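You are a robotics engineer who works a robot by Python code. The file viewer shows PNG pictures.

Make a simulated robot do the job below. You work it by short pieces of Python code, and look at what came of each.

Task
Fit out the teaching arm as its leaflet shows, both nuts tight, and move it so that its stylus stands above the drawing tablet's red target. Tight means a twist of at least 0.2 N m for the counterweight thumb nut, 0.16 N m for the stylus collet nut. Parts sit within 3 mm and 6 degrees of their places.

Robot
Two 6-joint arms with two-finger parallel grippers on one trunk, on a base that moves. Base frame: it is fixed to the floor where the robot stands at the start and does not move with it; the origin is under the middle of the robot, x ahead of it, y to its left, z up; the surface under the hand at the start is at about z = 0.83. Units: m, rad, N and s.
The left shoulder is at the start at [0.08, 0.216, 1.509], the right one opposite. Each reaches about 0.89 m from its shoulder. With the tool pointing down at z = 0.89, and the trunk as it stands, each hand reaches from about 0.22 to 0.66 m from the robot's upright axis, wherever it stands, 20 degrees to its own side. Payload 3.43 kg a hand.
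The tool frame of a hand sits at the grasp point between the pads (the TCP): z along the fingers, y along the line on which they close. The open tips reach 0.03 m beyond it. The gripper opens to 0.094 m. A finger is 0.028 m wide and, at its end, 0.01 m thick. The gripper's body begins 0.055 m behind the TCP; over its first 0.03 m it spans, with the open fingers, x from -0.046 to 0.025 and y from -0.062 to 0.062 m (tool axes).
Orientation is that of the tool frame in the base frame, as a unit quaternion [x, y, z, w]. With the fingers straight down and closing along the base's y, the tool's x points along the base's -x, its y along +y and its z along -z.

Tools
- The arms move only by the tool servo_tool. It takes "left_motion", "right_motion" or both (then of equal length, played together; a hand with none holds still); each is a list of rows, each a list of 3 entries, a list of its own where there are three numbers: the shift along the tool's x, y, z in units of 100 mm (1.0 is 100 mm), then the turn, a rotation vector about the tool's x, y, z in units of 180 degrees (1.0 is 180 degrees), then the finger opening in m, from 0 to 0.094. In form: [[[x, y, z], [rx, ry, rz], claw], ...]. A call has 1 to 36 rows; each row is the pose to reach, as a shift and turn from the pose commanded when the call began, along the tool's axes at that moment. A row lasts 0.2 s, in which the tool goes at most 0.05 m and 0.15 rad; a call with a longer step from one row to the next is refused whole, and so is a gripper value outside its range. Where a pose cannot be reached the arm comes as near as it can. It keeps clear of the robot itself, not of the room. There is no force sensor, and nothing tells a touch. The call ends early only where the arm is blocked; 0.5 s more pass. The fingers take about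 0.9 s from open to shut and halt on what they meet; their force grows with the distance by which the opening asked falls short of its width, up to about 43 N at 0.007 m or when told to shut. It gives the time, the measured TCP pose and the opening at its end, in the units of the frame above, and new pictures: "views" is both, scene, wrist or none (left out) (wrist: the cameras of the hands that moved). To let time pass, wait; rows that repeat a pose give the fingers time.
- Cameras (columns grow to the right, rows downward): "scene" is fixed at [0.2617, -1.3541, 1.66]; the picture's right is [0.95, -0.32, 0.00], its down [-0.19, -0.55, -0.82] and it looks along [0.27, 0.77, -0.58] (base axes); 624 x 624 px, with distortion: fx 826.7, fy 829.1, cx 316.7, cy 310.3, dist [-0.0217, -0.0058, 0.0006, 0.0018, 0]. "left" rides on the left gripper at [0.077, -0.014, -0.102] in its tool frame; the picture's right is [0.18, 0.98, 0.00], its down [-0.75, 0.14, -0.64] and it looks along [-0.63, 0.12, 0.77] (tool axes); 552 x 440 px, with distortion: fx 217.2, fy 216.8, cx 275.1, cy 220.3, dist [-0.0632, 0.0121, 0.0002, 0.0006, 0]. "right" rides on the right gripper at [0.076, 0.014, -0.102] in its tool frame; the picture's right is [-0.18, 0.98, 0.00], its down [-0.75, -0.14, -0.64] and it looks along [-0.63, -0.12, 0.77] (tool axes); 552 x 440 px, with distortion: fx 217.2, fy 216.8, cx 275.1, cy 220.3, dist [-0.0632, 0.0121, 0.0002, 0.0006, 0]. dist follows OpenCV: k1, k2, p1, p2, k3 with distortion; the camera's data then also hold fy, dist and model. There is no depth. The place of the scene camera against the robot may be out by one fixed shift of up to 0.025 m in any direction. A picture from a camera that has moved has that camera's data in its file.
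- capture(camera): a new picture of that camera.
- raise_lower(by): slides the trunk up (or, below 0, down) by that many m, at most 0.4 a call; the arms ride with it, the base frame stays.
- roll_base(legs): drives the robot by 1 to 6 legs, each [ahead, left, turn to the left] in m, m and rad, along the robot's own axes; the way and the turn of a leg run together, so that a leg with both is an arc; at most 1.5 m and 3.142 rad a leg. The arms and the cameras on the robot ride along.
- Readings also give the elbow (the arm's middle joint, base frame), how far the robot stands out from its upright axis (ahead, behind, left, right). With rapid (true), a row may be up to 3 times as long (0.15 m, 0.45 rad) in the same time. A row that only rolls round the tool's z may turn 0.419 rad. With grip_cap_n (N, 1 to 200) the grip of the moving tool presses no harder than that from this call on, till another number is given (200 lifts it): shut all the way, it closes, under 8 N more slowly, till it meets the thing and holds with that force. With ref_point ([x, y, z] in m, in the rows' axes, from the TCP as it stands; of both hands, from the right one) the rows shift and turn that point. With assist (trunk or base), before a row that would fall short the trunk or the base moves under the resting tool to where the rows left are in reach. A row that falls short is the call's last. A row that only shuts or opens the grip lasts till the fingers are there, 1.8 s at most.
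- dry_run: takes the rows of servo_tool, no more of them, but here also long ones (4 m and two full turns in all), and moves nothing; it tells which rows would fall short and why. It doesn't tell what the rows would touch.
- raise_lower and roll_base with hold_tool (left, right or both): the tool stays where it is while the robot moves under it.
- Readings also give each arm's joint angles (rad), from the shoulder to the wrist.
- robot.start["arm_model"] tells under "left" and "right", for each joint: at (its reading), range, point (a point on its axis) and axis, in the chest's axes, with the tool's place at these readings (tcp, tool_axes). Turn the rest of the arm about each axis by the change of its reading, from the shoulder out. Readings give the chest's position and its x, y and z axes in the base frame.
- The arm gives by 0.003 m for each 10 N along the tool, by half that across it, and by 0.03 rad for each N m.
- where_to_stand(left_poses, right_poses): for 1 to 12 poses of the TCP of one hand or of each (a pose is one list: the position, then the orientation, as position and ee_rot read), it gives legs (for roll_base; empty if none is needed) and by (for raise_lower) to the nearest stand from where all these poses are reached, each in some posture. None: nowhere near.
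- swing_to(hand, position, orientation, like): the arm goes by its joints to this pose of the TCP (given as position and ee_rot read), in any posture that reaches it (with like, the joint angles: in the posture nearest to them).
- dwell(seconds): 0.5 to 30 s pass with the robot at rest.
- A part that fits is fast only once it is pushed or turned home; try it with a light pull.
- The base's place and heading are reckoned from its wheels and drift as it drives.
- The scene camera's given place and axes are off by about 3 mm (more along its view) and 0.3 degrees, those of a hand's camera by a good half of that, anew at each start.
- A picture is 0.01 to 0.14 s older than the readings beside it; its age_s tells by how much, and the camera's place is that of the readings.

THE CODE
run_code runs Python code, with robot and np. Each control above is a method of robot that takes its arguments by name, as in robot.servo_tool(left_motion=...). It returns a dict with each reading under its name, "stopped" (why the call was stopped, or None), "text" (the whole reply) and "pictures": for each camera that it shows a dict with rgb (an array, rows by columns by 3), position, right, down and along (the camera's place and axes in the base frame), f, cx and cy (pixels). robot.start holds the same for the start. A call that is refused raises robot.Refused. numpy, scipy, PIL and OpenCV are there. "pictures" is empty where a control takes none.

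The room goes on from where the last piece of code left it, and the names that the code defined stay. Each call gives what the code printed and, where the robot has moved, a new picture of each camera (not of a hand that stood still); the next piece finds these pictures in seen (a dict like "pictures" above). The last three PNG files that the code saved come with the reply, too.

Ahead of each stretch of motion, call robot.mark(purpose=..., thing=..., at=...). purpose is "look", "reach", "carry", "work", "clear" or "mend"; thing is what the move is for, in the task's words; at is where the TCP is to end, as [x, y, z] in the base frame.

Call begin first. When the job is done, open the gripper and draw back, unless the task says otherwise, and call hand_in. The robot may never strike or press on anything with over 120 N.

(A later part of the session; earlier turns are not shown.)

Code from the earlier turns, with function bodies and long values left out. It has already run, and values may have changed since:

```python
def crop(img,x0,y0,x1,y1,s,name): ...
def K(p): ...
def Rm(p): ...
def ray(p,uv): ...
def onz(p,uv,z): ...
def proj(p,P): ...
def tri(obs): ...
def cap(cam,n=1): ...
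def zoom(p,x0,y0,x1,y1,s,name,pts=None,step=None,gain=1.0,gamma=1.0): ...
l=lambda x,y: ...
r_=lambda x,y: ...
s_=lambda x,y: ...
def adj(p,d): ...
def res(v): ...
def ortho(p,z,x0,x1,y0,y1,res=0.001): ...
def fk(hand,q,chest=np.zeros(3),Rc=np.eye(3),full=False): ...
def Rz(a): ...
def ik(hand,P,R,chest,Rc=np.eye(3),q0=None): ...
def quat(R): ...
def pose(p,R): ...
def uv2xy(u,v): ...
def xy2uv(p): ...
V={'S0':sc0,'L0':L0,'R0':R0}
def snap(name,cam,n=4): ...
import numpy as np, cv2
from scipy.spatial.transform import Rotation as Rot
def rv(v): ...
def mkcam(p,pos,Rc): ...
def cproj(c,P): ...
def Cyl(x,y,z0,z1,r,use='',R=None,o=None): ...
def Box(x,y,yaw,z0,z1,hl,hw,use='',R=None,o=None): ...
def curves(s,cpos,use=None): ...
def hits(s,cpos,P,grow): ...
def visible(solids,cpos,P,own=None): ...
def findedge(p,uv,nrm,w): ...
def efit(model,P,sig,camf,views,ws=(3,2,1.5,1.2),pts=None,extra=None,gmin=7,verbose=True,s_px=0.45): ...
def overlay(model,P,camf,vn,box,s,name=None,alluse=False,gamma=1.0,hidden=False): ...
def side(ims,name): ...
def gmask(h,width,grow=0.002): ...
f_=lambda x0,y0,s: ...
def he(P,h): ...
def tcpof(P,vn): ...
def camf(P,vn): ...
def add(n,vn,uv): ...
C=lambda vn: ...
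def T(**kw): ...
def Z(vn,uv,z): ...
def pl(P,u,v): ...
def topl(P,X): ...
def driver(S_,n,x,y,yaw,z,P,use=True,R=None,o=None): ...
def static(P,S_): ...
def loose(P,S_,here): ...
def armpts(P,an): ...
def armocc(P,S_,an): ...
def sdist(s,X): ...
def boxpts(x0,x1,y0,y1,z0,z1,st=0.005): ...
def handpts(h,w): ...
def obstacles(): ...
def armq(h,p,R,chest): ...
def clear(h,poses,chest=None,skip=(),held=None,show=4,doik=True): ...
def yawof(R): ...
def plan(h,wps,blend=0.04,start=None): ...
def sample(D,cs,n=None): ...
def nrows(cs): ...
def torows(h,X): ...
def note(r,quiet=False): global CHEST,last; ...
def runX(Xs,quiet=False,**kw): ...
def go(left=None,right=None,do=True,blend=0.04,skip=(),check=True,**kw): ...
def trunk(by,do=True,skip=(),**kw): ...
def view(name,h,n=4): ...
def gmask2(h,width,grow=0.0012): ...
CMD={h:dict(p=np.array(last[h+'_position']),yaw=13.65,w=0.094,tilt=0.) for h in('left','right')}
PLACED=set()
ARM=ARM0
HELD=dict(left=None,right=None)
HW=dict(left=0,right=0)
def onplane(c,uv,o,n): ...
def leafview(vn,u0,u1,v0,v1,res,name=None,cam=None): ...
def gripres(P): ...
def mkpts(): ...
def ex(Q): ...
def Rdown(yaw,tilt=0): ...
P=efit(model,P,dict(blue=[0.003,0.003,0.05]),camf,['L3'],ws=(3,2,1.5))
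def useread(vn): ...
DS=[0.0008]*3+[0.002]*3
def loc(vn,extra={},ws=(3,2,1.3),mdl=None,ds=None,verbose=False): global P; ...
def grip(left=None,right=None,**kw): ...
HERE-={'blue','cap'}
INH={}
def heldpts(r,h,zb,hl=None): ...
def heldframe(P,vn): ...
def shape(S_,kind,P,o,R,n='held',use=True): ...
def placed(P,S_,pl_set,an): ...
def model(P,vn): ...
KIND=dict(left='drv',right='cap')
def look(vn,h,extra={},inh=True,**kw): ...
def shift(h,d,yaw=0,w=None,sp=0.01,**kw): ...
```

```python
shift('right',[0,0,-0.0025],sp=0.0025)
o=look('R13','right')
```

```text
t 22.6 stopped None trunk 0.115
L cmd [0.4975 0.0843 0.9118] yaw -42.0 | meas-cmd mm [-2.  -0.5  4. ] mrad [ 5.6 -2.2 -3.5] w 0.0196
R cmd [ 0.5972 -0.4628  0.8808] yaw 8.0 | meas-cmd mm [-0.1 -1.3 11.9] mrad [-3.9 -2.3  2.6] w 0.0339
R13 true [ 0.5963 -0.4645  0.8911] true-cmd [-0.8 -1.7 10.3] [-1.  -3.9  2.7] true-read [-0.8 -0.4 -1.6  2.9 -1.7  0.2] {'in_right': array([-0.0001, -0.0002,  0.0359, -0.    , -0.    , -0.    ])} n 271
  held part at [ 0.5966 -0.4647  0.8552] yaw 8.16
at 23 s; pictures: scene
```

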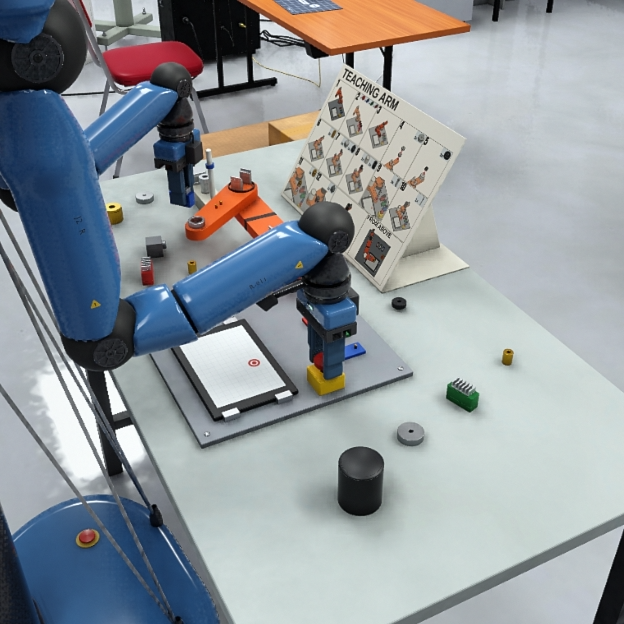

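```python
def chain(h,*segs,blend=0.03):
    """segs: lists of waypoints, or a number = one row that only sets the opening"""
    c=dict(CMD[h]); out=[]
    for s in segs:
        if np.isscalar(s): X=np.array([np.r_[c['p'],c['yaw'],s,c['tilt']]])
        else: D,cs=plan(h,s,blend,start=c); X=sample(D,cs,nrows(cs))
        out.append(X); x=X[-1]; c=dict(p=x[:3].copy(),yaw=x[3],w=x[4],tilt=x[5])
    return np.vstack(out)
def chk(h,X,skip=(),**kw): clear(h,[(x[:3],Rdown(x[3],x[5]),max(x[4],HW[h])) for x in X],skip=skip,held=HELD[h],**kw)
def drop(h,name):
    PLACED.add(name); HELD[h]=None; HW[h]=0; KIND[h]=None
_ob=obstacles
def obstacles():
    S_=_ob(); placed(P,S_,PLACED,ARM); return S_
P['zy']=0.8540
p0=CMD['right']['p'].copy(); p0[2]=0.8915
robot.mark(purpose='clear',thing='red stop cap',at=[0.597,-0.464,0.925])
runX({'right':chain('right',[(p0,8,0,0.01)],0.052)},quiet=True); drop('right','cap')
gy=np.degrees(P['green'][2])
robot.mark(purpose='reach',thing='green driver',at=[0.778,-0.559,0.857])
go(right=[([*p0[:2],0.924],8,0.052,0.025),([0.74,-0.54,0.924],gy+10,0.045,0.04),([*P['green'][:2],0.90],gy,0.045,0.03)],blend=0.015)
look('R14','right',dict(green=[0.003,0.003,0.05]))
view('S5','scene'); side([overlay(model,P,camf,'R14',(200,80,360,230),5),zoom(V['S5'],295,320,365,400,10,None)],'a.png')
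```

```text
right clear(mm): [('finger', 'pcap', np.float64(7.2), 0), ('finger', 'yb', np.float64(15.9), 0), ('finger', 'pcaps', np.float64(16.3), 0), ('finger', 'greenf', np.float64(22.4), 11)]
rows 12 hands apart 0.556
t 26.7 stopped None trunk 0.115
L cmd [0.4975 0.0843 0.9118] yaw -42.0 | meas-cmd mm [ 0.1 -0.1  3.5] mrad [ 5.2  2.3 -3.5] w 0.0196
R cmd [ 0.7784 -0.5594  0.9   ] yaw -65.7 | meas-cmd mm [1.1 0.  0.2] mrad [ 2.2  3.4 -0.8] w 0.0453
R14 true [ 0.7793 -0.5596  0.8986] true-cmd [ 0.9 -0.2 -1.4] [ 3.8  1.2 -2. ] true-read [-0.2 -0.2 -1.6  1.6 -2.1 -1.2] {'green': array([ 0.7786, -0.5593, -1.154 ])} n 216
at 27 s; pictures: scene, right, a.png
```

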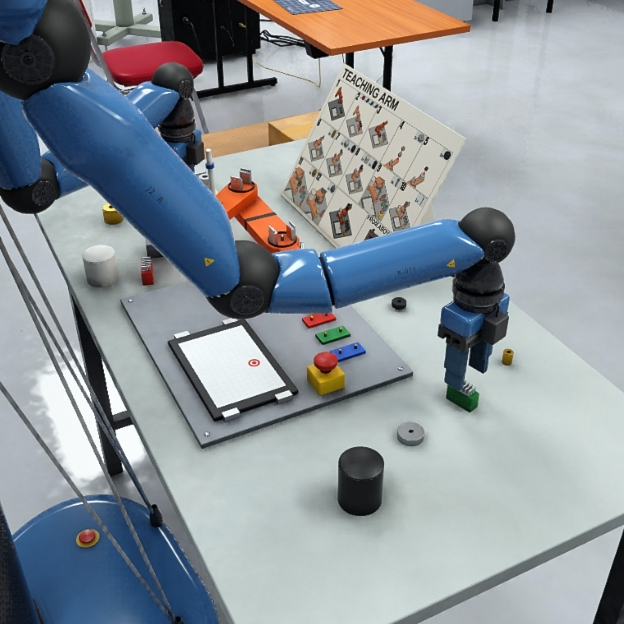

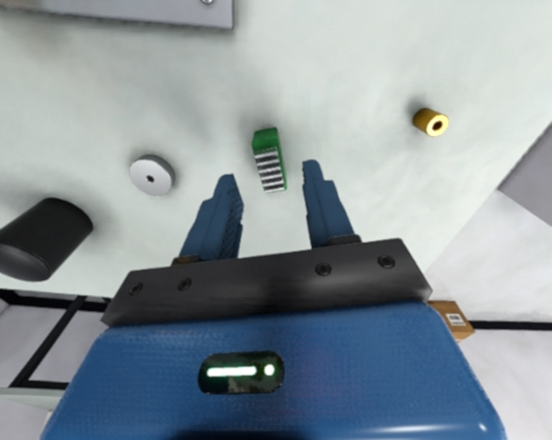

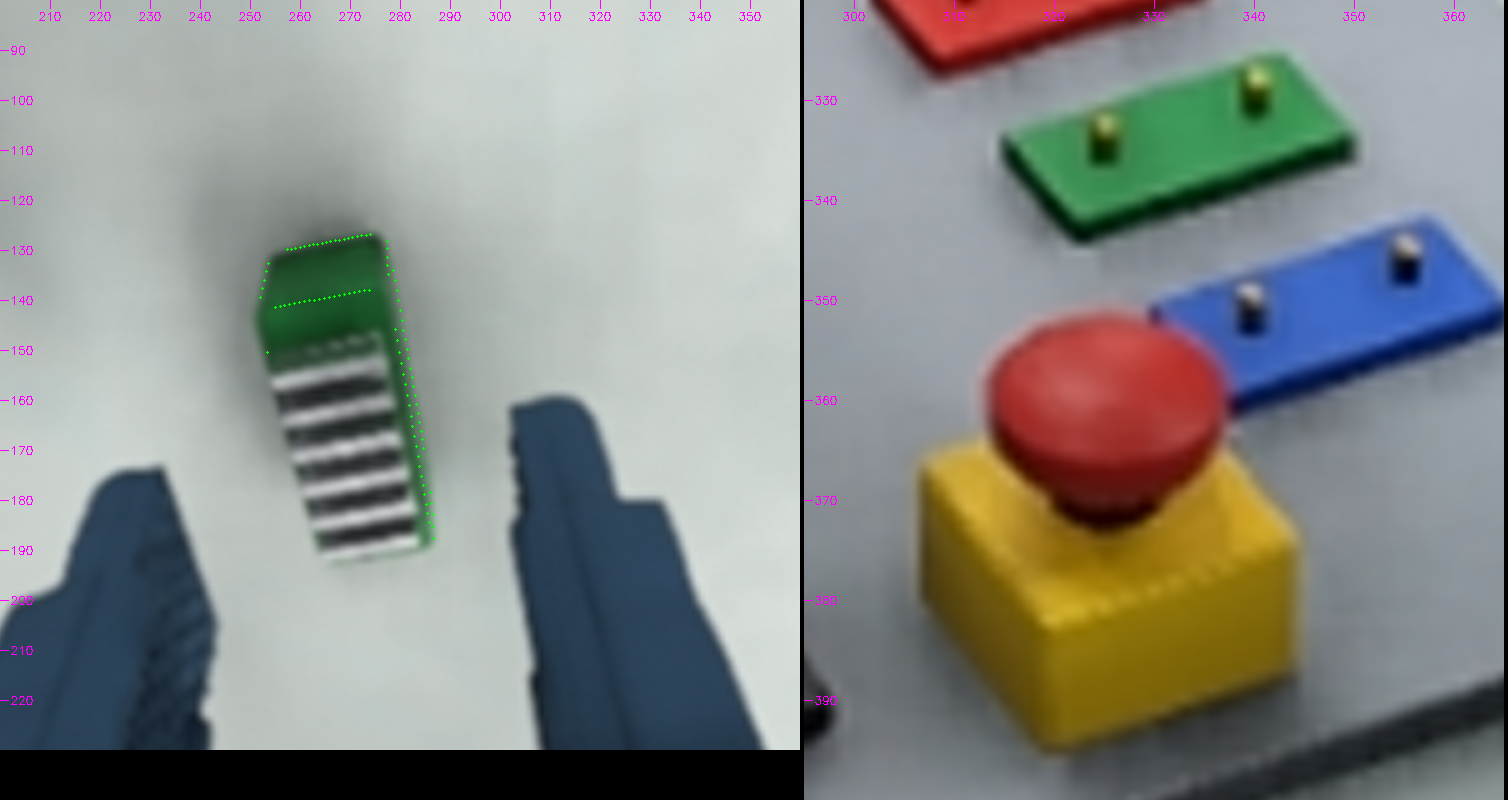

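```python
def err(vn):
    return tcpof(P,vn)[0]-V[vn]['cmd']['p']
def totrue(h,vn,target,yaw=None,w=None,sp=0.015,**kw):
    c=CMD[h]; return go(**{h:[(np.array(target)-err(vn),c['yaw'] if yaw is None else yaw,c['w'] if w is None else w,sp)]},**kw)
totrue('right','R14',np.r_[P['green'][:2],0.857],yaw=np.degrees(P['green'][2])+0.1,w=0.04)
look('R15','right',dict(green=[0.002,0.002,0.03]))
p,R=tcpof(P,'R15'); d=(np.r_[P['green'][:2],P['zt']]-p)@R; print('in tool',d)
if np.abs(d[:2]).max()<0.003:
    grip(right=0); HERE-={'green'}; KIND['right']='drv'; P['in_right']=np.r_[d[0],0,d[2],0,0,0]
    look('R16','right'); overlay(model,P,camf,'R16',(215,120,335,250),8,'a.png')
```

```text
right clear(mm): [('finger', 'green', np.float64(9.5), 4), ('finger', 'greenf', np.float64(11.0), 4), ('finger', 'table', np.float64(11.6), 4), ('finger', 'discR', np.float64(58.1), 4)]
rows 5 hands apart 0.702
t 28.1 stopped None trunk 0.115
L cmd [0.4975 0.0843 0.9118] yaw -42.0 | meas-cmd mm [ 0.4 -0.1  3.4] mrad [ 5.2  2.3 -3.5] w 0.0196
R cmd [ 0.7778 -0.5591  0.8584] yaw -66.0 | meas-cmd mm [ 1.4 -1.6 -0.6] mrad [0.  0.  1.8] w 0.0401
R15 true [ 0.7786 -0.5603  0.8571] true-cmd [ 0.9 -1.1 -1.2] [ 1.4 -1.   2.6] true-read [-0.6  0.4 -0.7  1.4 -1.   0.8] {'green': array([ 0.7785, -0.5593, -1.151 ])} n 195
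in tool [0.0009 0.0002 0.0404]
t 28.8 stopped None trunk 0.115
L cmd [0.4975 0.0843 0.9118] yaw -42.0 | meas-cmd mm [ 0.4 -0.1  3.4] mrad [ 5.2  2.3 -3.5] w 0.0196
R cmd [ 0.7778 -0.5591  0.8584] yaw -66.0 | meas-cmd mm [ 0.8 -0.8  0.2] mrad [1.1 1.7 1.8] w 0.0196
R16 true [ 0.7787 -0.5602  0.8562] true-cmd [ 1.  -1.1 -2.2] [ 1.5 -0.7  2.7] true-read [ 0.1 -0.3 -2.4  0.5 -2.3  0.9] {'in_right': array([ 0.0008, -0.0002,  0.0404,  0.    ,  0.    ,  0.0025])} n 210
  held part at [ 0.7782 -0.5595  0.8158] yaw -65.72
at 29 s; pictures: scene, right, a.png
```

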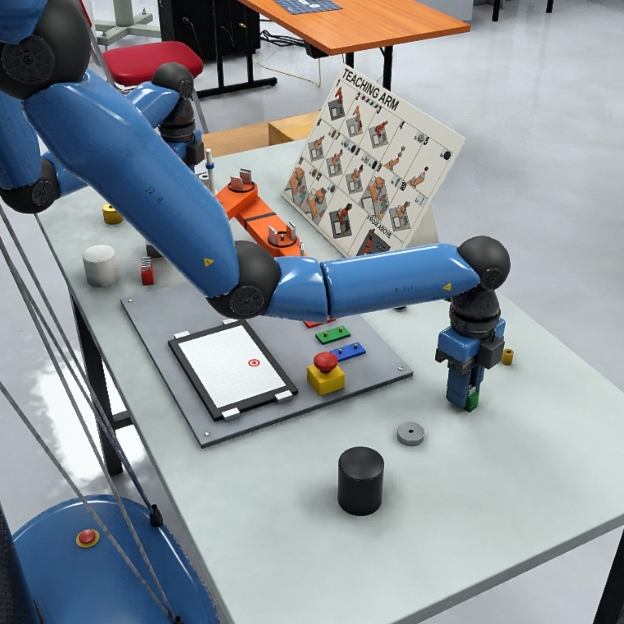

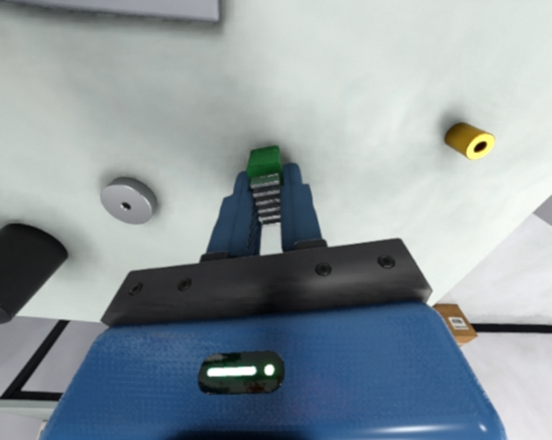

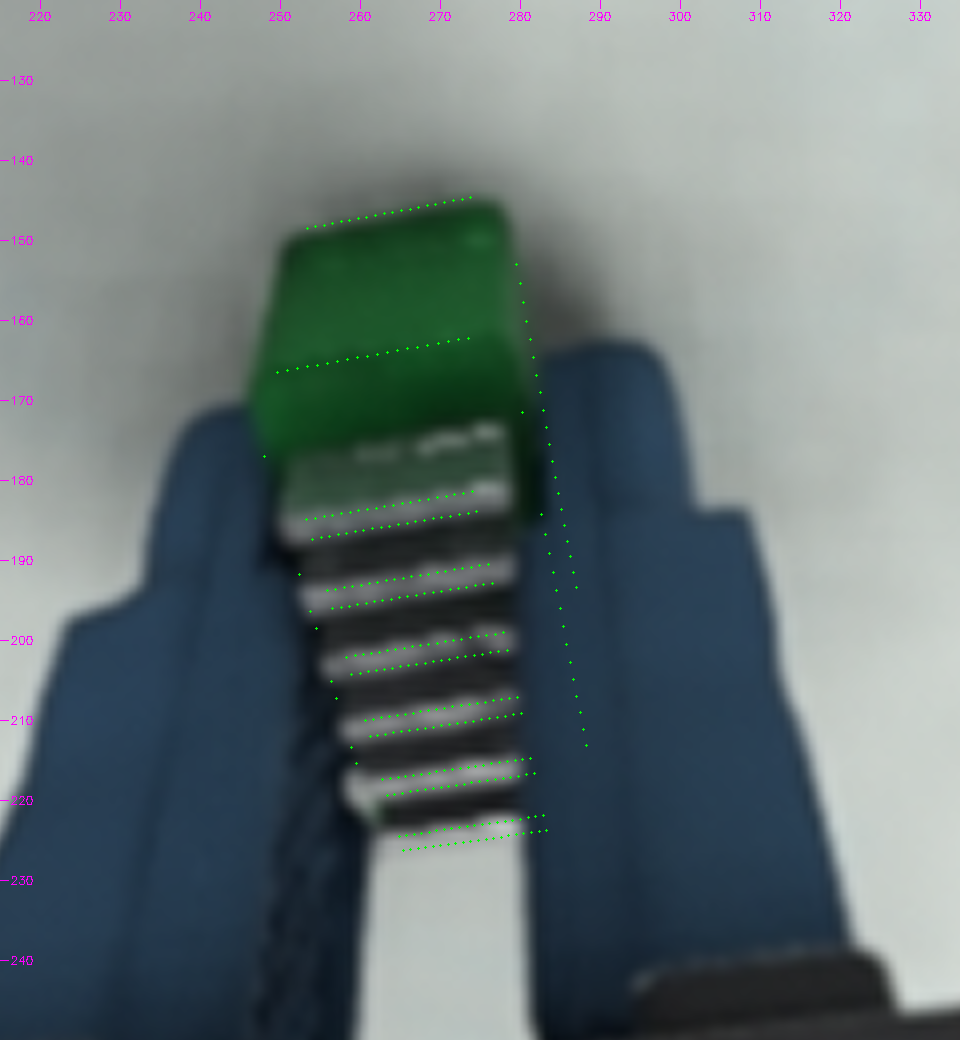

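```python
P['in_right'][2]=0.0401; HELD['right']=heldpts(0.01,0.036,0.0401,0.023); HW['right']=0.02
def sockpos(n): return np.array(pl(P,0,dict(red=P['sock'][0],green=0,blue=P['sock'][1])[n]))
def tcpfor(h,part,yaw): return np.array(part)-Rdown(yaw)@P['in_'+h][:3]
for n,k in(('red','r'),('green','g'),('blue','b')): print(n,sockpos(n),(P['X'+k+'1']+P['X'+k+'2'])/2,np.degrees(np.arctan2(*(P['X'+k+'2']-P['X'+k+'1'])[1::-1])))
robot.mark(purpose='carry',thing='green driver',at=[0.649,-0.356,0.872])
t=tcpfor('right',np.r_[sockpos('green'),0.848],7.8)+[0.0007,0.001,0.0012]
p0=CMD['right']['p']
go(right=[([*p0[:2],0.905],-62,0,0.025),([t[0]+0.015,t[1]-0.02,0.912],4,0,0.04),(t,7.8,0,0.015)],blend=0.025)
o=look('R17','right'); print('err',(o[:2]-sockpos('green'))*1000)
overlay(model,P,camf,'R17',(160,100,400,250),6,'a.png');
```

```text
red [ 0.6414 -0.3069] [ 0.6415 -0.3067  0.8385] 7.757282050746559
green [ 0.6484 -0.3564] [ 0.6484 -0.3563  0.8385] 7.988676403761064
blue [ 0.6553 -0.4057] [ 0.6551 -0.4055  0.8385] 7.7817995894339616
right clear(mm): [('held', 'table', np.float64(9.2), 0), ('held', 'sg', np.float64(17.0), 13), ('finger', 'table', np.float64(19.3), 0), ('held', 'pe', np.float64(24.0), 13)]
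rows 14 hands apart 0.465
t 32.1 stopped None trunk 0.115
L cmd [0.4975 0.0843 0.9118] yaw -42.0 | meas-cmd mm [ 0.4 -0.1  3.3] mrad [ 5.2  2.3 -3.5] w 0.0196
R cmd [ 0.6498 -0.355   0.8893] yaw 7.8 | meas-cmd mm [-0.1 -3.6  2.5] mrad [3.7 4.3 1.9] w 0.0196
R17 true [ 0.6497 -0.3569  0.8893] true-cmd [-0.1 -1.9 -0. ] [ 2.1  5.2 -1. ] true-read [ 0.   1.7 -2.5 -1.6  0.9 -2.9] {'in_right': array([0.0009, 0.    , 0.0401, 0.    , 0.    , 0.006 ])} n 241
  held part at [ 0.6486 -0.357   0.8492] yaw 8.09
err [ 0.2591 -0.589 ]
at 32 s; pictures: scene, right, a.png
```

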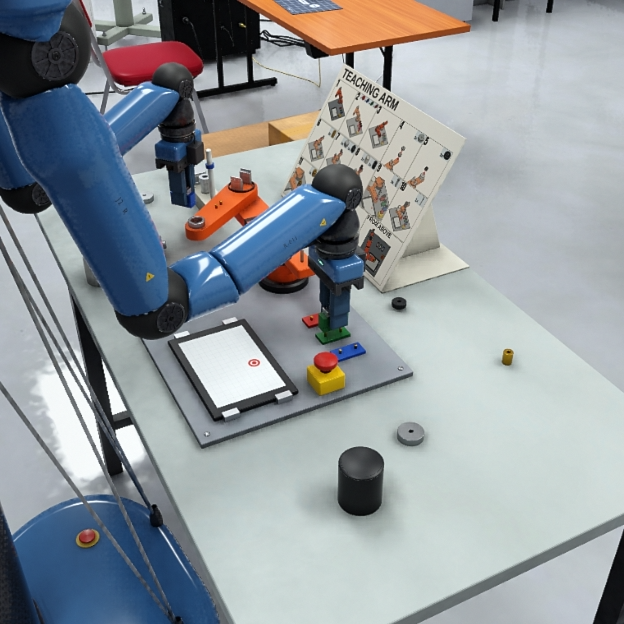

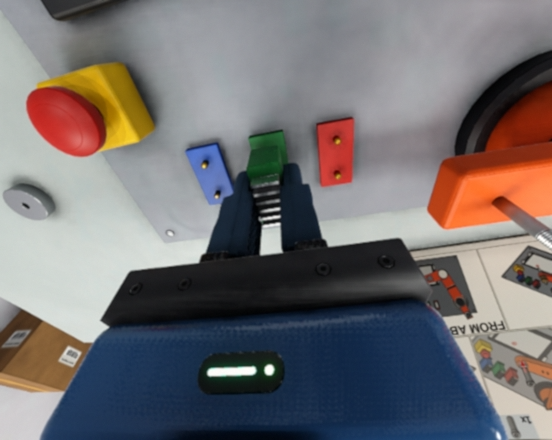

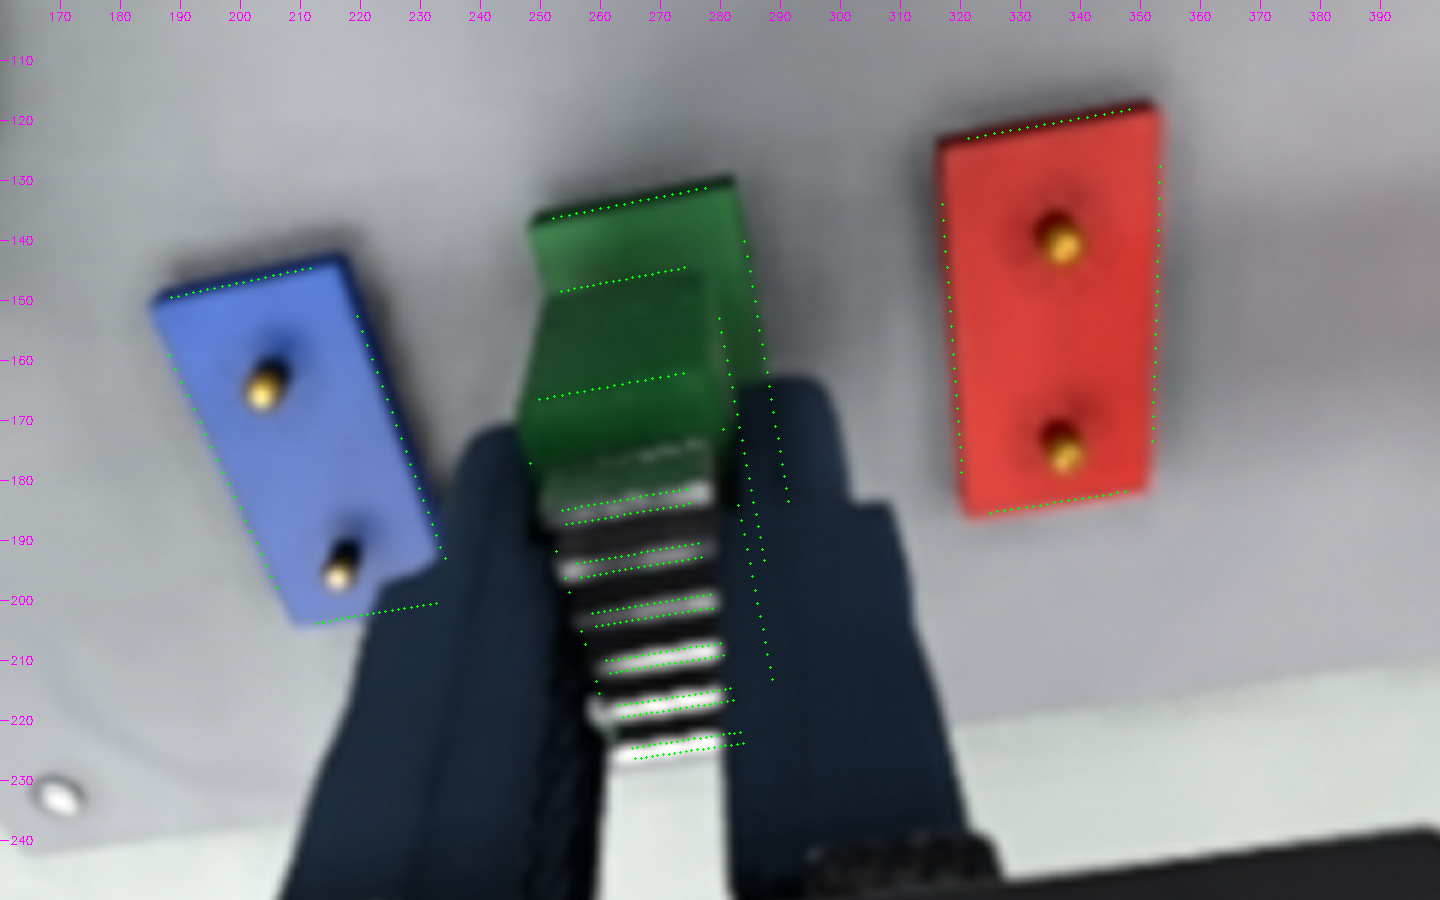

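```python
P['in_right'][1]=0; P['in_right'][5]=0
tgt=np.r_[sockpos('green'),0.8405]
shift('right',(tgt-o)*[1,0.6,1],yaw=0.1,sp=0.006)
o=look('R18','right',inh=False); print('err',(o-tgt)*1000)
```

```text
t 33.0 stopped None trunk 0.115
L cmd [0.4975 0.0843 0.9118] yaw -42.0 | meas-cmd mm [ 0.3 -0.1  3.4] mrad [ 5.2  2.3 -3.5] w 0.0196
R cmd [ 0.6495 -0.3547  0.8806] yaw 7.9 | meas-cmd mm [-0.  -0.4  0.7] mrad [ 1.7  4.1 -1.8] w 0.0196
R18 true [ 0.6497 -0.3559  0.8798] true-cmd [ 0.1 -1.2 -0.8] [-0.1  5.  -3.1] true-read [ 0.2 -0.8 -1.5 -1.9  0.9 -1.3] {} n 228
  held part at [ 0.6486 -0.356   0.8397] yaw 7.72
err [ 0.2605  0.3473 -0.7764]
at 33 s; pictures: scene, right
```

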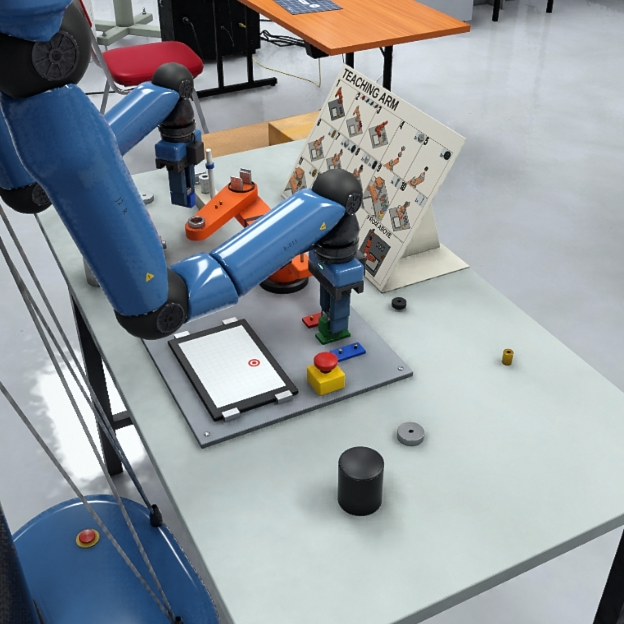

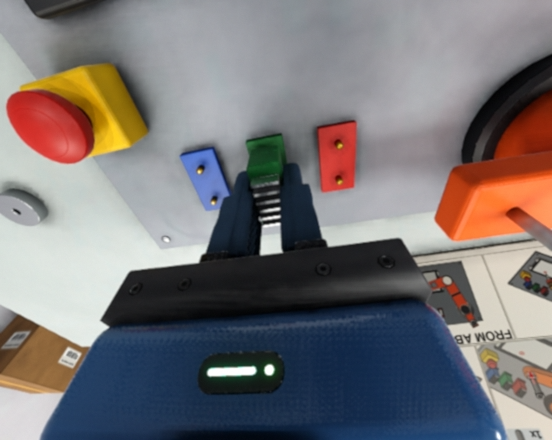

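```python
robot.mark(purpose='work',thing='green driver',at=[0.649,-0.356,0.872])
c=CMD['right']['p']+[-0.00025,-0.0003,0]
go(right=[(c+[0,0,-0.001],8.1,0,0.002),(c+[0,0,-0.0125],8.1,0,0.003)],check=False,blend=0.0005)
o=look('R19','right',inh=False); print('err',(o-np.r_[sockpos('green'),P['zs']])*1000)
overlay(model,P,camf,'R19',(160,100,400,250),6,'a.png');
```

```text
t 34.4 stopped None trunk 0.115
L cmd [0.4975 0.0843 0.9118] yaw -42.0 | meas-cmd mm [-0.6 -0.8  3.2] mrad [ 5.6 -2.2 -3.5] w 0.0196
R cmd [ 0.6493 -0.355   0.8681] yaw 8.1 | meas-cmd mm [ 0.2 -0.2  4.9] mrad [-1.9 -2.1  0.8] w 0.0196
R19 true [ 0.6495 -0.3556  0.8723] true-cmd [ 0.2 -0.6  4.2] [-3.2 -0.4  0.2] true-read [-0.  -0.4 -0.7 -1.3  1.7 -0.6] {} n 229
  held part at [ 0.6486 -0.3558  0.8322] yaw 8.11
err [ 0.2611  0.5441 -0.0223]
at 34 s; pictures: scene, right, a.png
```

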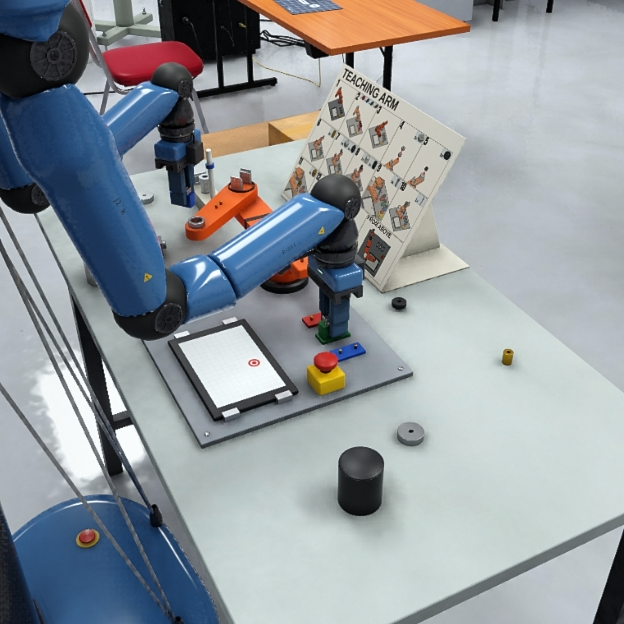

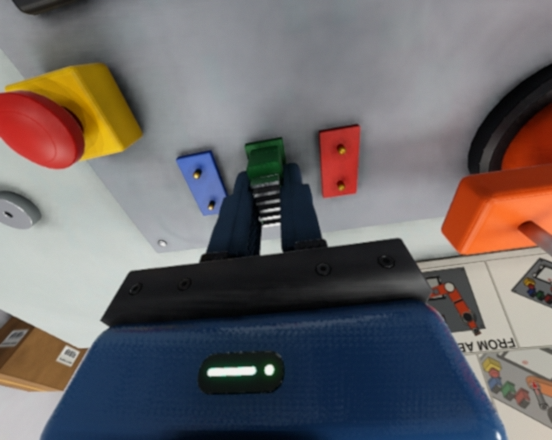

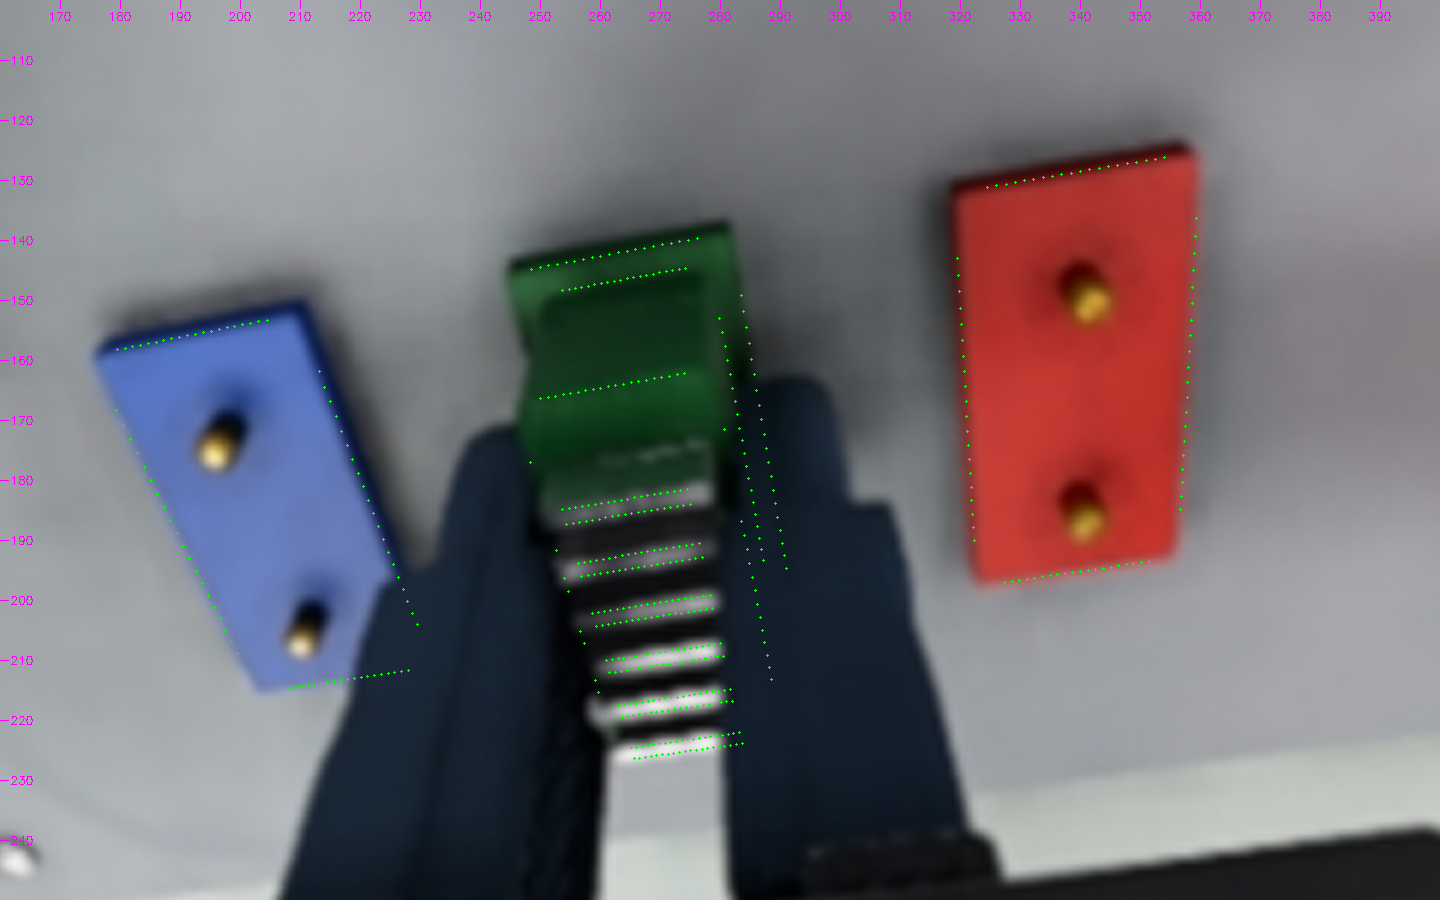

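```python
P['he_right'][1]+=0.0003
shift('right',[0,0,-0.004],sp=0.003)
o=look('R20','right',inh=False); print('err',(o-np.r_[sockpos('green'),P['zs']])*1000)
```

```text
t 35.1 stopped None trunk 0.115
L cmd [0.4975 0.0843 0.9118] yaw -42.0 | meas-cmd mm [-1.1  0.3  4.1] mrad [ 5.6 -2.2 -3.5] w 0.0196
R cmd [ 0.6493 -0.355   0.8641] yaw 8.1 | meas-cmd mm [ 0.2 -0.3  8.9] mrad [ 0.1 -2.   0.8] w 0.0196
R20 true [ 0.6495 -0.3559  0.8723] true-cmd [ 0.2 -1.   8.2] [-1.4  0.1  0.3] true-read [ 0.  -0.6 -0.7 -1.5  2.1 -0.5] {} n 223
  held part at [ 0.6487 -0.3561  0.8322] yaw 8.12
err [ 0.3079  0.2524 -0.0135]
at 35 s; pictures: scene
```

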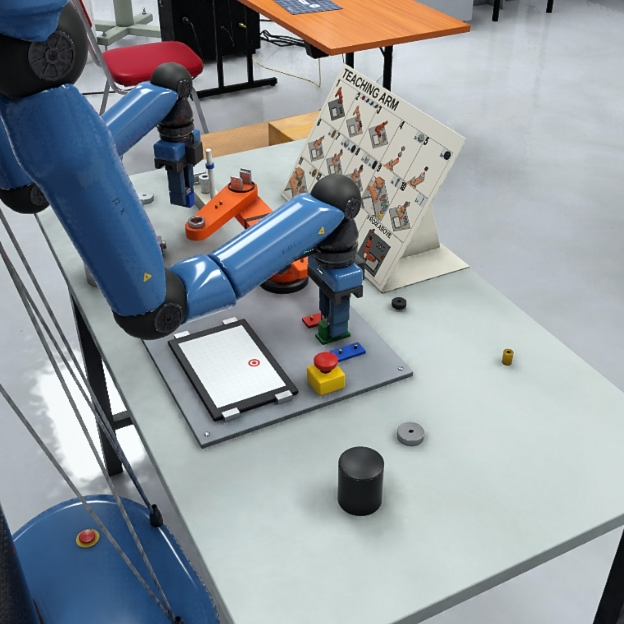

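```python
p0=CMD['right']['p'].copy(); p0[2]=0.8725
robot.mark(purpose='clear',thing='green driver',at=[0.649,-0.355,0.92])
runX({'right':chain('right',[(p0,8.1,0,0.01)],0.032)},quiet=True); drop('right','green')
def both(XL,XR,delayL=0,delayR=0):
    def pad(h,X,d,n):
        c=CMD[h]; x0=np.r_[c['p'],c['yaw'],c['w'],c['tilt']]
        return np.vstack([np.tile(x0,(d,1)),X,np.tile(X[-1],(n-d-len(X),1))])
    n=max(len(XL)+delayL,len(XR)+delayR); Xs=dict(left=pad('left',XL,delayL,n),right=pad('right',XR,delayR,n))
    for h in Xs: chk(h,Xs[h])
    print('rows',n,'apart',np.linalg.norm((Xs['left']-Xs['right'])[:,:2],axis=1).min().round(3))
    return Xs
def dry(Xs): print(robot.dry_run(**{h+'_motion':torows(h,X[:36]) for h,X in Xs.items()})['text'])
t=tcpfor('left',np.r_[sockpos('blue'),0.849],8.1)-[0.001,0,0.001]
XL=chain('left',[([0.405,0.03,0.916],-25,0,0.04),([0.375,-0.15,0.916],-10,0,0.04),([0.53,-0.37,0.925],5,0,0.045),([t[0]-0.004,t[1]-0.001,0.93],8.1,0,0.04),(t,8.1,0,0.015)],blend=[0.06,0.08,0.06,0.02])
XR=chain('right',[([*p0[:2],0.922],8.1,0.032,0.025),([0.70,-0.46,0.922],8,0.045,0.04),([0.68,-0.60,0.92],8,0.06,0.04),([*P['discR'],0.895],8,0.06,0.02)],blend=[0.012,0.05,0.02])
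Xs=both(XL,XR); dry(Xs)
```

```text
left clear(mm): [('held', 'sb', np.float64(15.8), 19), ('finger', 'pgreenf5', np.float64(18.4), 19), ('finger', 'pgreenf3', np.float64(18.4), 19), ('finger', 'pgreenf1', np.float64(18.4), 19)]
right clear(mm): [('finger', 'pgreen', np.float64(5.0), 0), ('finger', 'pgreenf5', np.float64(6.5), 0), ('finger', 'pgreenf3', np.float64(6.5), 0), ('finger', 'pgreenf1', np.float64(6.6), 0)]
rows 20 apart 0.197
every row is in reach
at 36 s; pictures: scene, right
```

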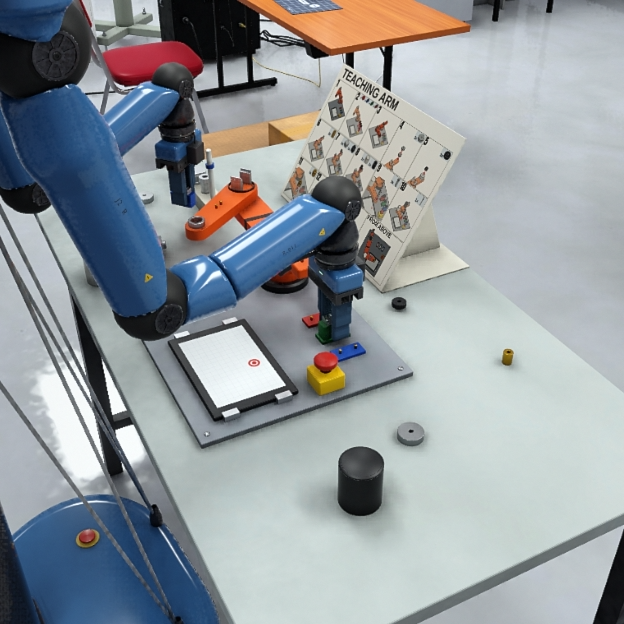

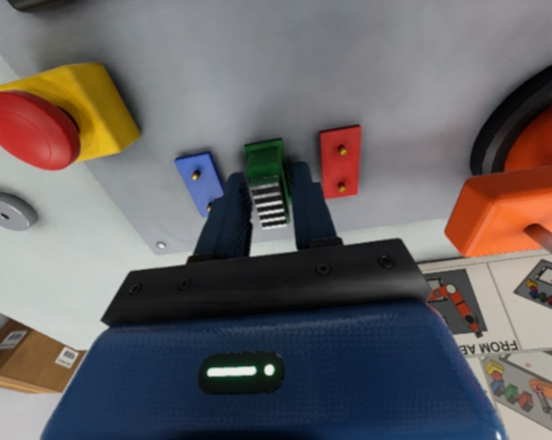

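```python
robot.mark(purpose='carry',thing='blue driver',at=[0.656,-0.406,0.873])
runX(Xs)
o=look('L7','left'); print('err',(o[:2]-sockpos('blue'))*1000)
look('R21','right')
overlay(model,P,camf,'L7',(170,80,420,250),6,'a.png');
```

```text
t 40.5 stopped None trunk 0.115
L cmd [ 0.6546 -0.4057  0.8887] yaw 8.1 | meas-cmd mm [1.2 0.6 3.2] mrad [-2.1  1.9  0.8] w 0.0196
R cmd [ 0.6759 -0.6013  0.895 ] yaw 8.0 | meas-cmd mm [ 2.2 -2.8 -1.2] mrad [-4.1  1.7  0.4] w 0.0593
L7 true [ 0.6561 -0.4043  0.8902] true-cmd [1.5 1.3 1.5] [-12.7   2.1  -1.4] true-read [  0.3   0.8  -1.7 -10.5   0.2  -2.2] {'in_left': array([0.0005, 0.0009, 0.0407, 0.    , 0.    , 0.0073])} n 185
  held part at [ 0.6555 -0.4041  0.8495] yaw 8.44
err [0.1395 1.6316]
R21 true [ 0.6777 -0.6049  0.8931] true-cmd [ 1.8 -3.6 -1.9] [-2.7  2.2 -1.7] true-read [-0.4 -0.8 -0.7  1.4  0.4 -2.2] {} n 186
at 40 s; pictures: scene, right, left, a.png
```

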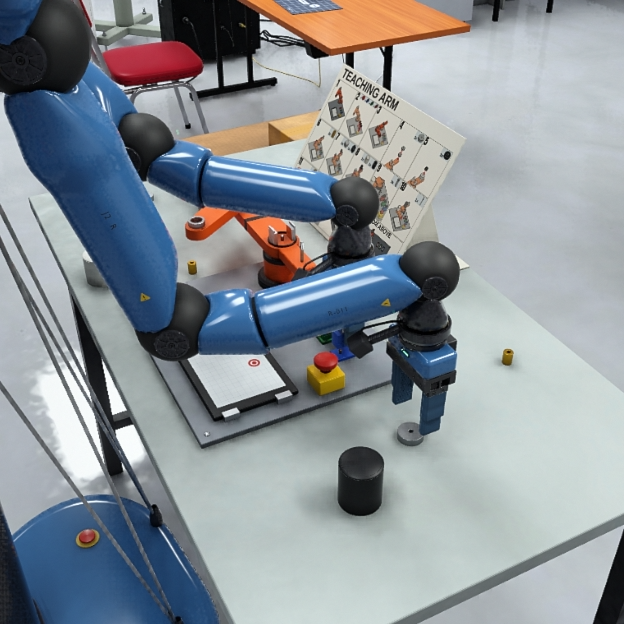

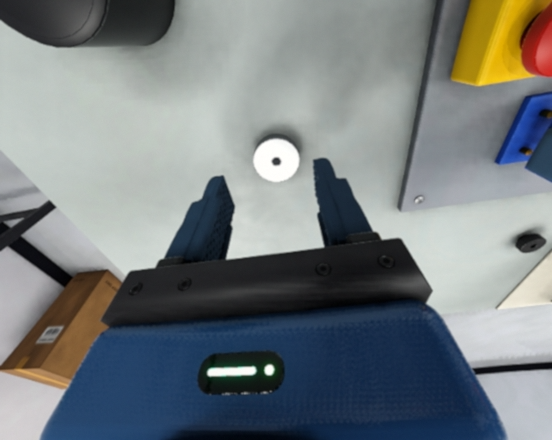

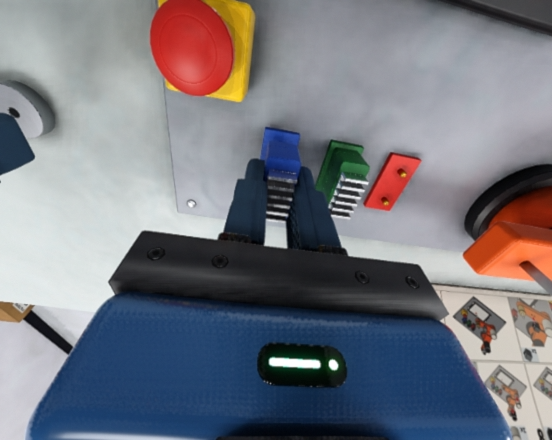

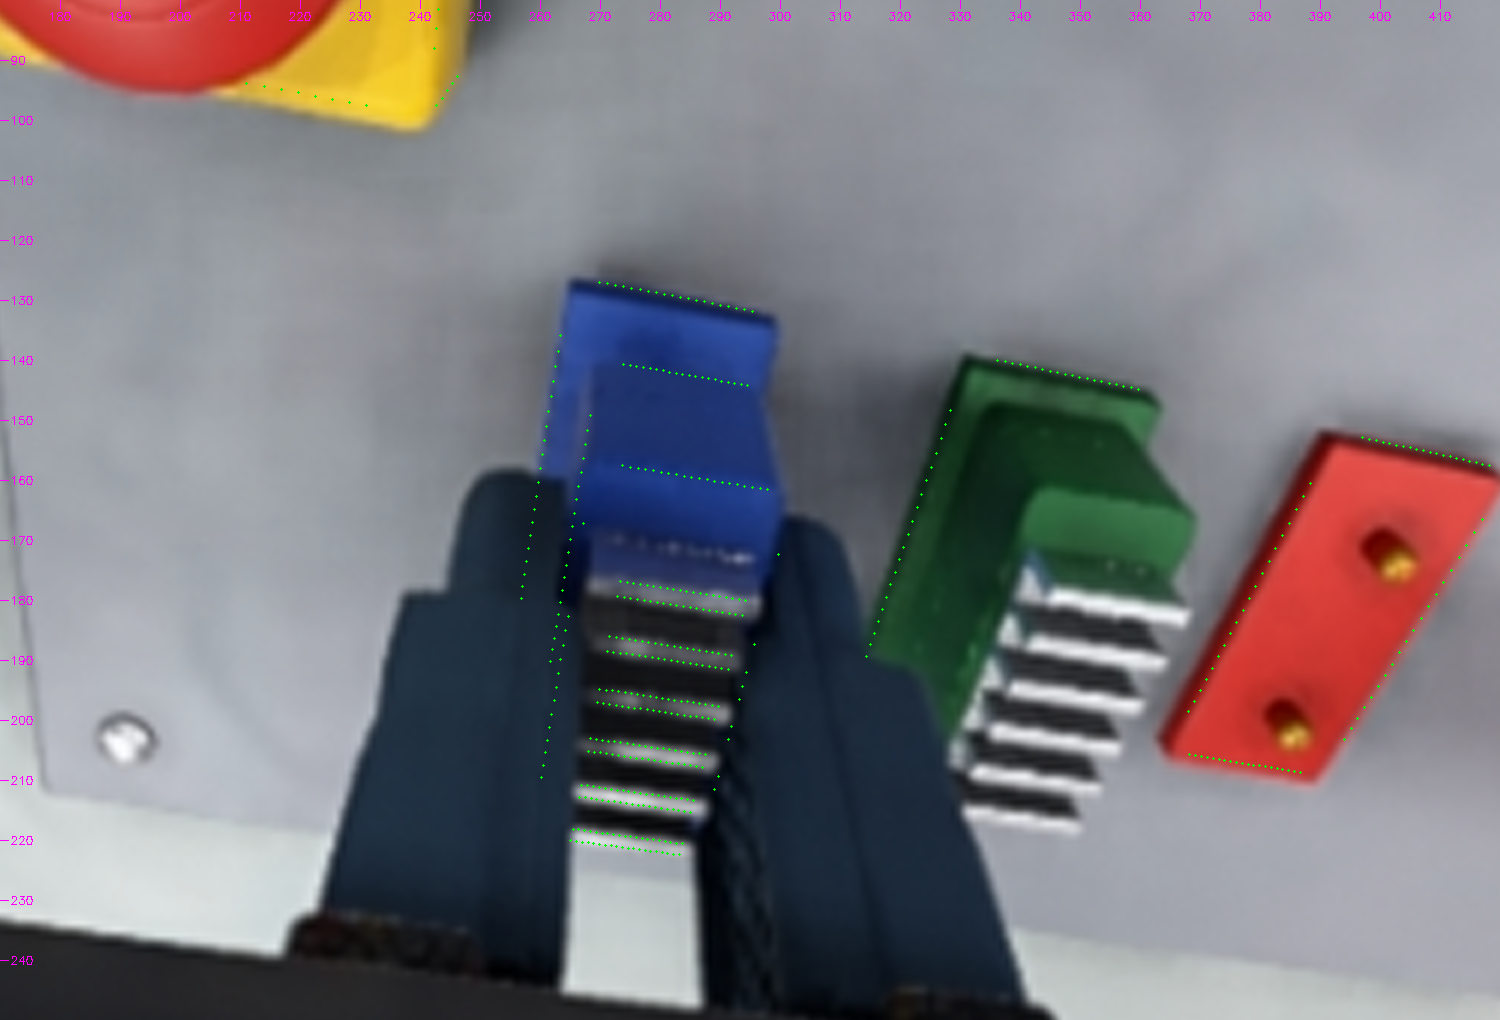

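```python
def static(P,S_):
    a_=P['pl'][2]; vr,vb,hl,hw=P['sock']
    for n,v_ in(('sr',vr),('sg',0),('sb',vb)):
        S_[n]=Box(*pl(P,0,v_),a_,P['zp'],P['zs'],hl,hw,'tb')
        for i,u_ in enumerate((-0.014,0.014)): S_[n+'p%d'%i]=dict(Cyl(*pl(P,u_,v_),P['zs'],P['zpin'],P['rpin'],'b'),n=12,w=0.7)
    S_['yb']=Box(*pl(P,*P['yb'][:2]),a_,P['zp'],P['zy'],P['yb'][2],P['yb'][2],'tb')
    S_['wh']=dict(Box(*pl(P,*P['wh'][:2]),a_,P['zw']-0.0001,P['zw'],*P['wh'][2:],'t'),m=20)
    S_['tg']=dict(Cyl(*pl(P,*P['tg'][:2]),P['zw']-0.0001,P['zw'],P['tg'][2],'t'),n=24)
    S_['pe']=dict(Box(*pl(P,*P['pe'][:2]),a_,P['zt'],P['zp'],*P['pe'][2:],'t'),m=40,w=0.5)
def placed(P,S_,pl_set,an):
    a_=P['pl'][2]
    for n,v_ in(('red',P['sock'][0]),('green',0),('blue',P['sock'][1])):
        if n in pl_set: shape(S_,'drv',P,np.r_[pl(P,0,v_),P['zs']],Rz(a_),'p'+n); S_['p'+n]['use']=''
    if 'cap' in pl_set: shape(S_,'cap',P,np.r_[pl(P,*P['yb'][:2]),0.8552],np.eye(3),'pcap')
    for f in PLACERS: f(P,S_,pl_set,an)
PLACERS=[]
P['zpin']=0.8385; P['rpin']=0.0025; P['zp']=0.8272
def coarse(vn,rng=0.003,st=0.0006,mdl=None):
    v=V[vn]; c=camf(P,vn); sol=(mdl or model)(P,vn); Xs=[];Ns=[]; H,W=v['rgb'].shape[:2]
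    for n,s in sol.items():
        if not s['use'] or n.startswith('held'): continue
        X,T=curves(s,c['position']); uv=cproj(c,X); t=cproj(c,X+1e-4*T)-uv; ln=np.linalg.norm(t,axis=1)+1e-12
        ok=(uv[:,0]>8)&(uv[:,0]<W-9)&(uv[:,1]>8)&(uv[:,1]<H-9)&visible(sol,c['position'],X,n)
        ok&=~v['mask'][np.clip(uv[:,1].round().astype(int),0,H-1),np.clip(uv[:,0].round().astype(int),0,W-1)]
        Xs.append(X[ok]); Ns.append((np.c_[t[:,1],-t[:,0]]/ln[:,None])[ok])
    X=np.vstack(Xs);N=np.vstack(Ns)
    im=cv2.GaussianBlur(v['rgb'].astype(np.float32),(0,0),0.5); gx=cv2.Sobel(im,-1,1,0)/8; gy=cv2.Sobel(im,-1,0,1)/8
    g=np.arange(-rng,rng+1e-6,st); D=np.stack(np.meshgrid(g,g,g,indexing='ij'),-1).reshape(-1,3)
    uv=cproj(c,(X[None]-D[:,None]).reshape(-1,3)).reshape(len(D),len(X),2).astype(np.float32)
    a=cv2.remap(gx,uv[...,0],uv[...,1],cv2.INTER_LINEAR)*N[None,:,0,None]+cv2.remap(gy,uv[...,0],uv[...,1],cv2.INTER_LINEAR)*N[None,:,1,None]
    sc=np.sqrt(np.linalg.norm(a,axis=-1)).mean(1); sc=sc-0.004*sc.max()*((D/0.0015)**2).sum(1)
    return D[sc.argmax()]
ZB=dict(left=-0.0005,right=-0.0014)
def loc(vn,extra={},ws=(1.5,1.2,1.0),mdl=None,ds=None,verbose=False,rng=0.003):
    global P
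    v=V[vn]; c=v['cmd']; Rr=Rot.from_quat(v['readq']); v['tcp']=(v['read']+[0,0,ZB[v['cam']]],Rr.as_matrix()); P['d:'+vn]=np.zeros(6)
    d0=coarse(vn,rng,rng/5,mdl) if rng else np.zeros(3); P['d:'+vn][:3]=d0; ds=np.array(ds or DS)
    P=efit(mdl or model,P,dict({'d:'+vn:0.02},**extra),camf,[vn],ws=ws,verbose=verbose,extra=lambda Q:Q['d:'+vn]/ds,s_px=0.6)
    p,R=tcpof(P,vn); dr=(Rot.from_matrix(R@Rdown(c['yaw'],c['tilt']).T)).as_rotvec()
    print(vn,'true',p.round(4),'true-cmd',((p-c['p'])*1000).round(1),(dr*1000).round(1),'true-read',(P['d:'+vn]*1000).round(1),{k:np.round(P[k],4) for k in extra},'n',sum(len(o[1]) for o in efit.obs[vn]))
    return p,R
def look(vn,h,extra={},inh=True,new=True,**kw):
    if new: view(vn,h); V[vn]['held']=KIND[h]
    ex_=dict(extra)
    if KIND[h] and inh: ex_['in_'+h]=[0.001,1e-5 if KIND[h] in('drv','mot','camb') else 0.0005,1e-5,1e-5,1e-5,1e-5]
    loc(vn,ex_,**kw)
    if KIND[h]:
        o,R=heldframe(P,vn); print('  held part at',o.round(4),'yaw',round(np.degrees(np.arctan2(-R[1,0],-R[0,0])),2)); return o
    return tcpof(P,vn)[0]
sv=P['in_right'].copy()
vs=['L1','R1','R0','S2','R17','R20']
for vn in('R17','R20'): P['d:'+vn][1]-=0.0003*(vn=='R17')
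sg=dict(zp=0.002,zs=0.001,sock=0.0005,pe=0.002,rpin=0.0005,yb=0.0005,zy=0.001,pl=[0.0003,0.0003,0.001],**{'d:'+vn:[0.0005]*3+[0.001]*3 for vn in vs if vn!='S2'})
P=efit(model,P,sg,camf,vs,ws=(1.5,1.2,1.0))
P['in_left']=np.r_[INH['left'],0,0,0]
o=look('L7','left',new=False); print('err',(o[:2]-sockpos('blue'))*1000)
overlay(model,P,camf,'L7',(140,0,430,250),5.5,'a.png');
```

```text
{'L1': (397, 0.14), 'R1': (525, 0.22), 'R0': (506, 0.13), 'S2': (1229, 0.15), 'R17': (373, 0.25), 'R20': (339, 0.2)}
  zp 0.8275 +- [0.09]
  zs 0.8325 +- [0.08]
  sock [ 0.05   -0.05    0.0257  0.0129] +- [0.08 0.07 0.03 0.03]
  pe [-0.1057  0.0642  0.1742  0.1998] +- [0.14 0.18 0.13 0.18]
  rpin 0.0021 +- [0.06]
  yb [-0.066  -0.0998  0.0214] +- [0.07 0.08 0.03]
  zy 0.854 +- [0.09]
  pl [ 0.6483 -0.3564  0.139 ] +- [0.05 0.07 0.37]
  d:L1 [-0.0002 -0.0001  0.0001 -0.0006  0.0016  0.0003] +- [0.19 0.21 0.28 0.74 0.71 0.35]
  d:R1 [-0.0001  0.0002  0.0003 -0.0005 -0.0015 -0.0001] +- [0.17 0.17 0.2  0.64 0.7  0.29]
  d:R0 [ 0.     -0.0001 -0.0014 -0.0008 -0.002  -0.    ] +- [0.18 0.18 0.13 0.48 0.74 0.3 ]
  d:R17 [-0.0004  0.0011 -0.0022 -0.      0.0015 -0.0004] +- [0.08 0.1  0.11 0.51 0.79 0.38]
  d:R20 [-0.0001 -0.0008 -0.0003  0.0002  0.002  -0.    ] +- [0.08 0.09 0.1  0.52 0.77 0.4 ]
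L7 true [ 0.6548 -0.4054  0.8891] true-cmd [0.2 0.3 0.4] [-0.3  0.4  0.3] true-read [-1.  -0.3 -2.3  1.9 -1.5 -0.5] {'in_left': array([ 0.0005, -0.    ,  0.0407,  0.    ,  0.    ,  0.    ])} n 378
  held part at [ 0.6543 -0.4055  0.8484] yaw 8.12
err [-0.8853  0.4748]
at 40 s; pictures: a.png
```

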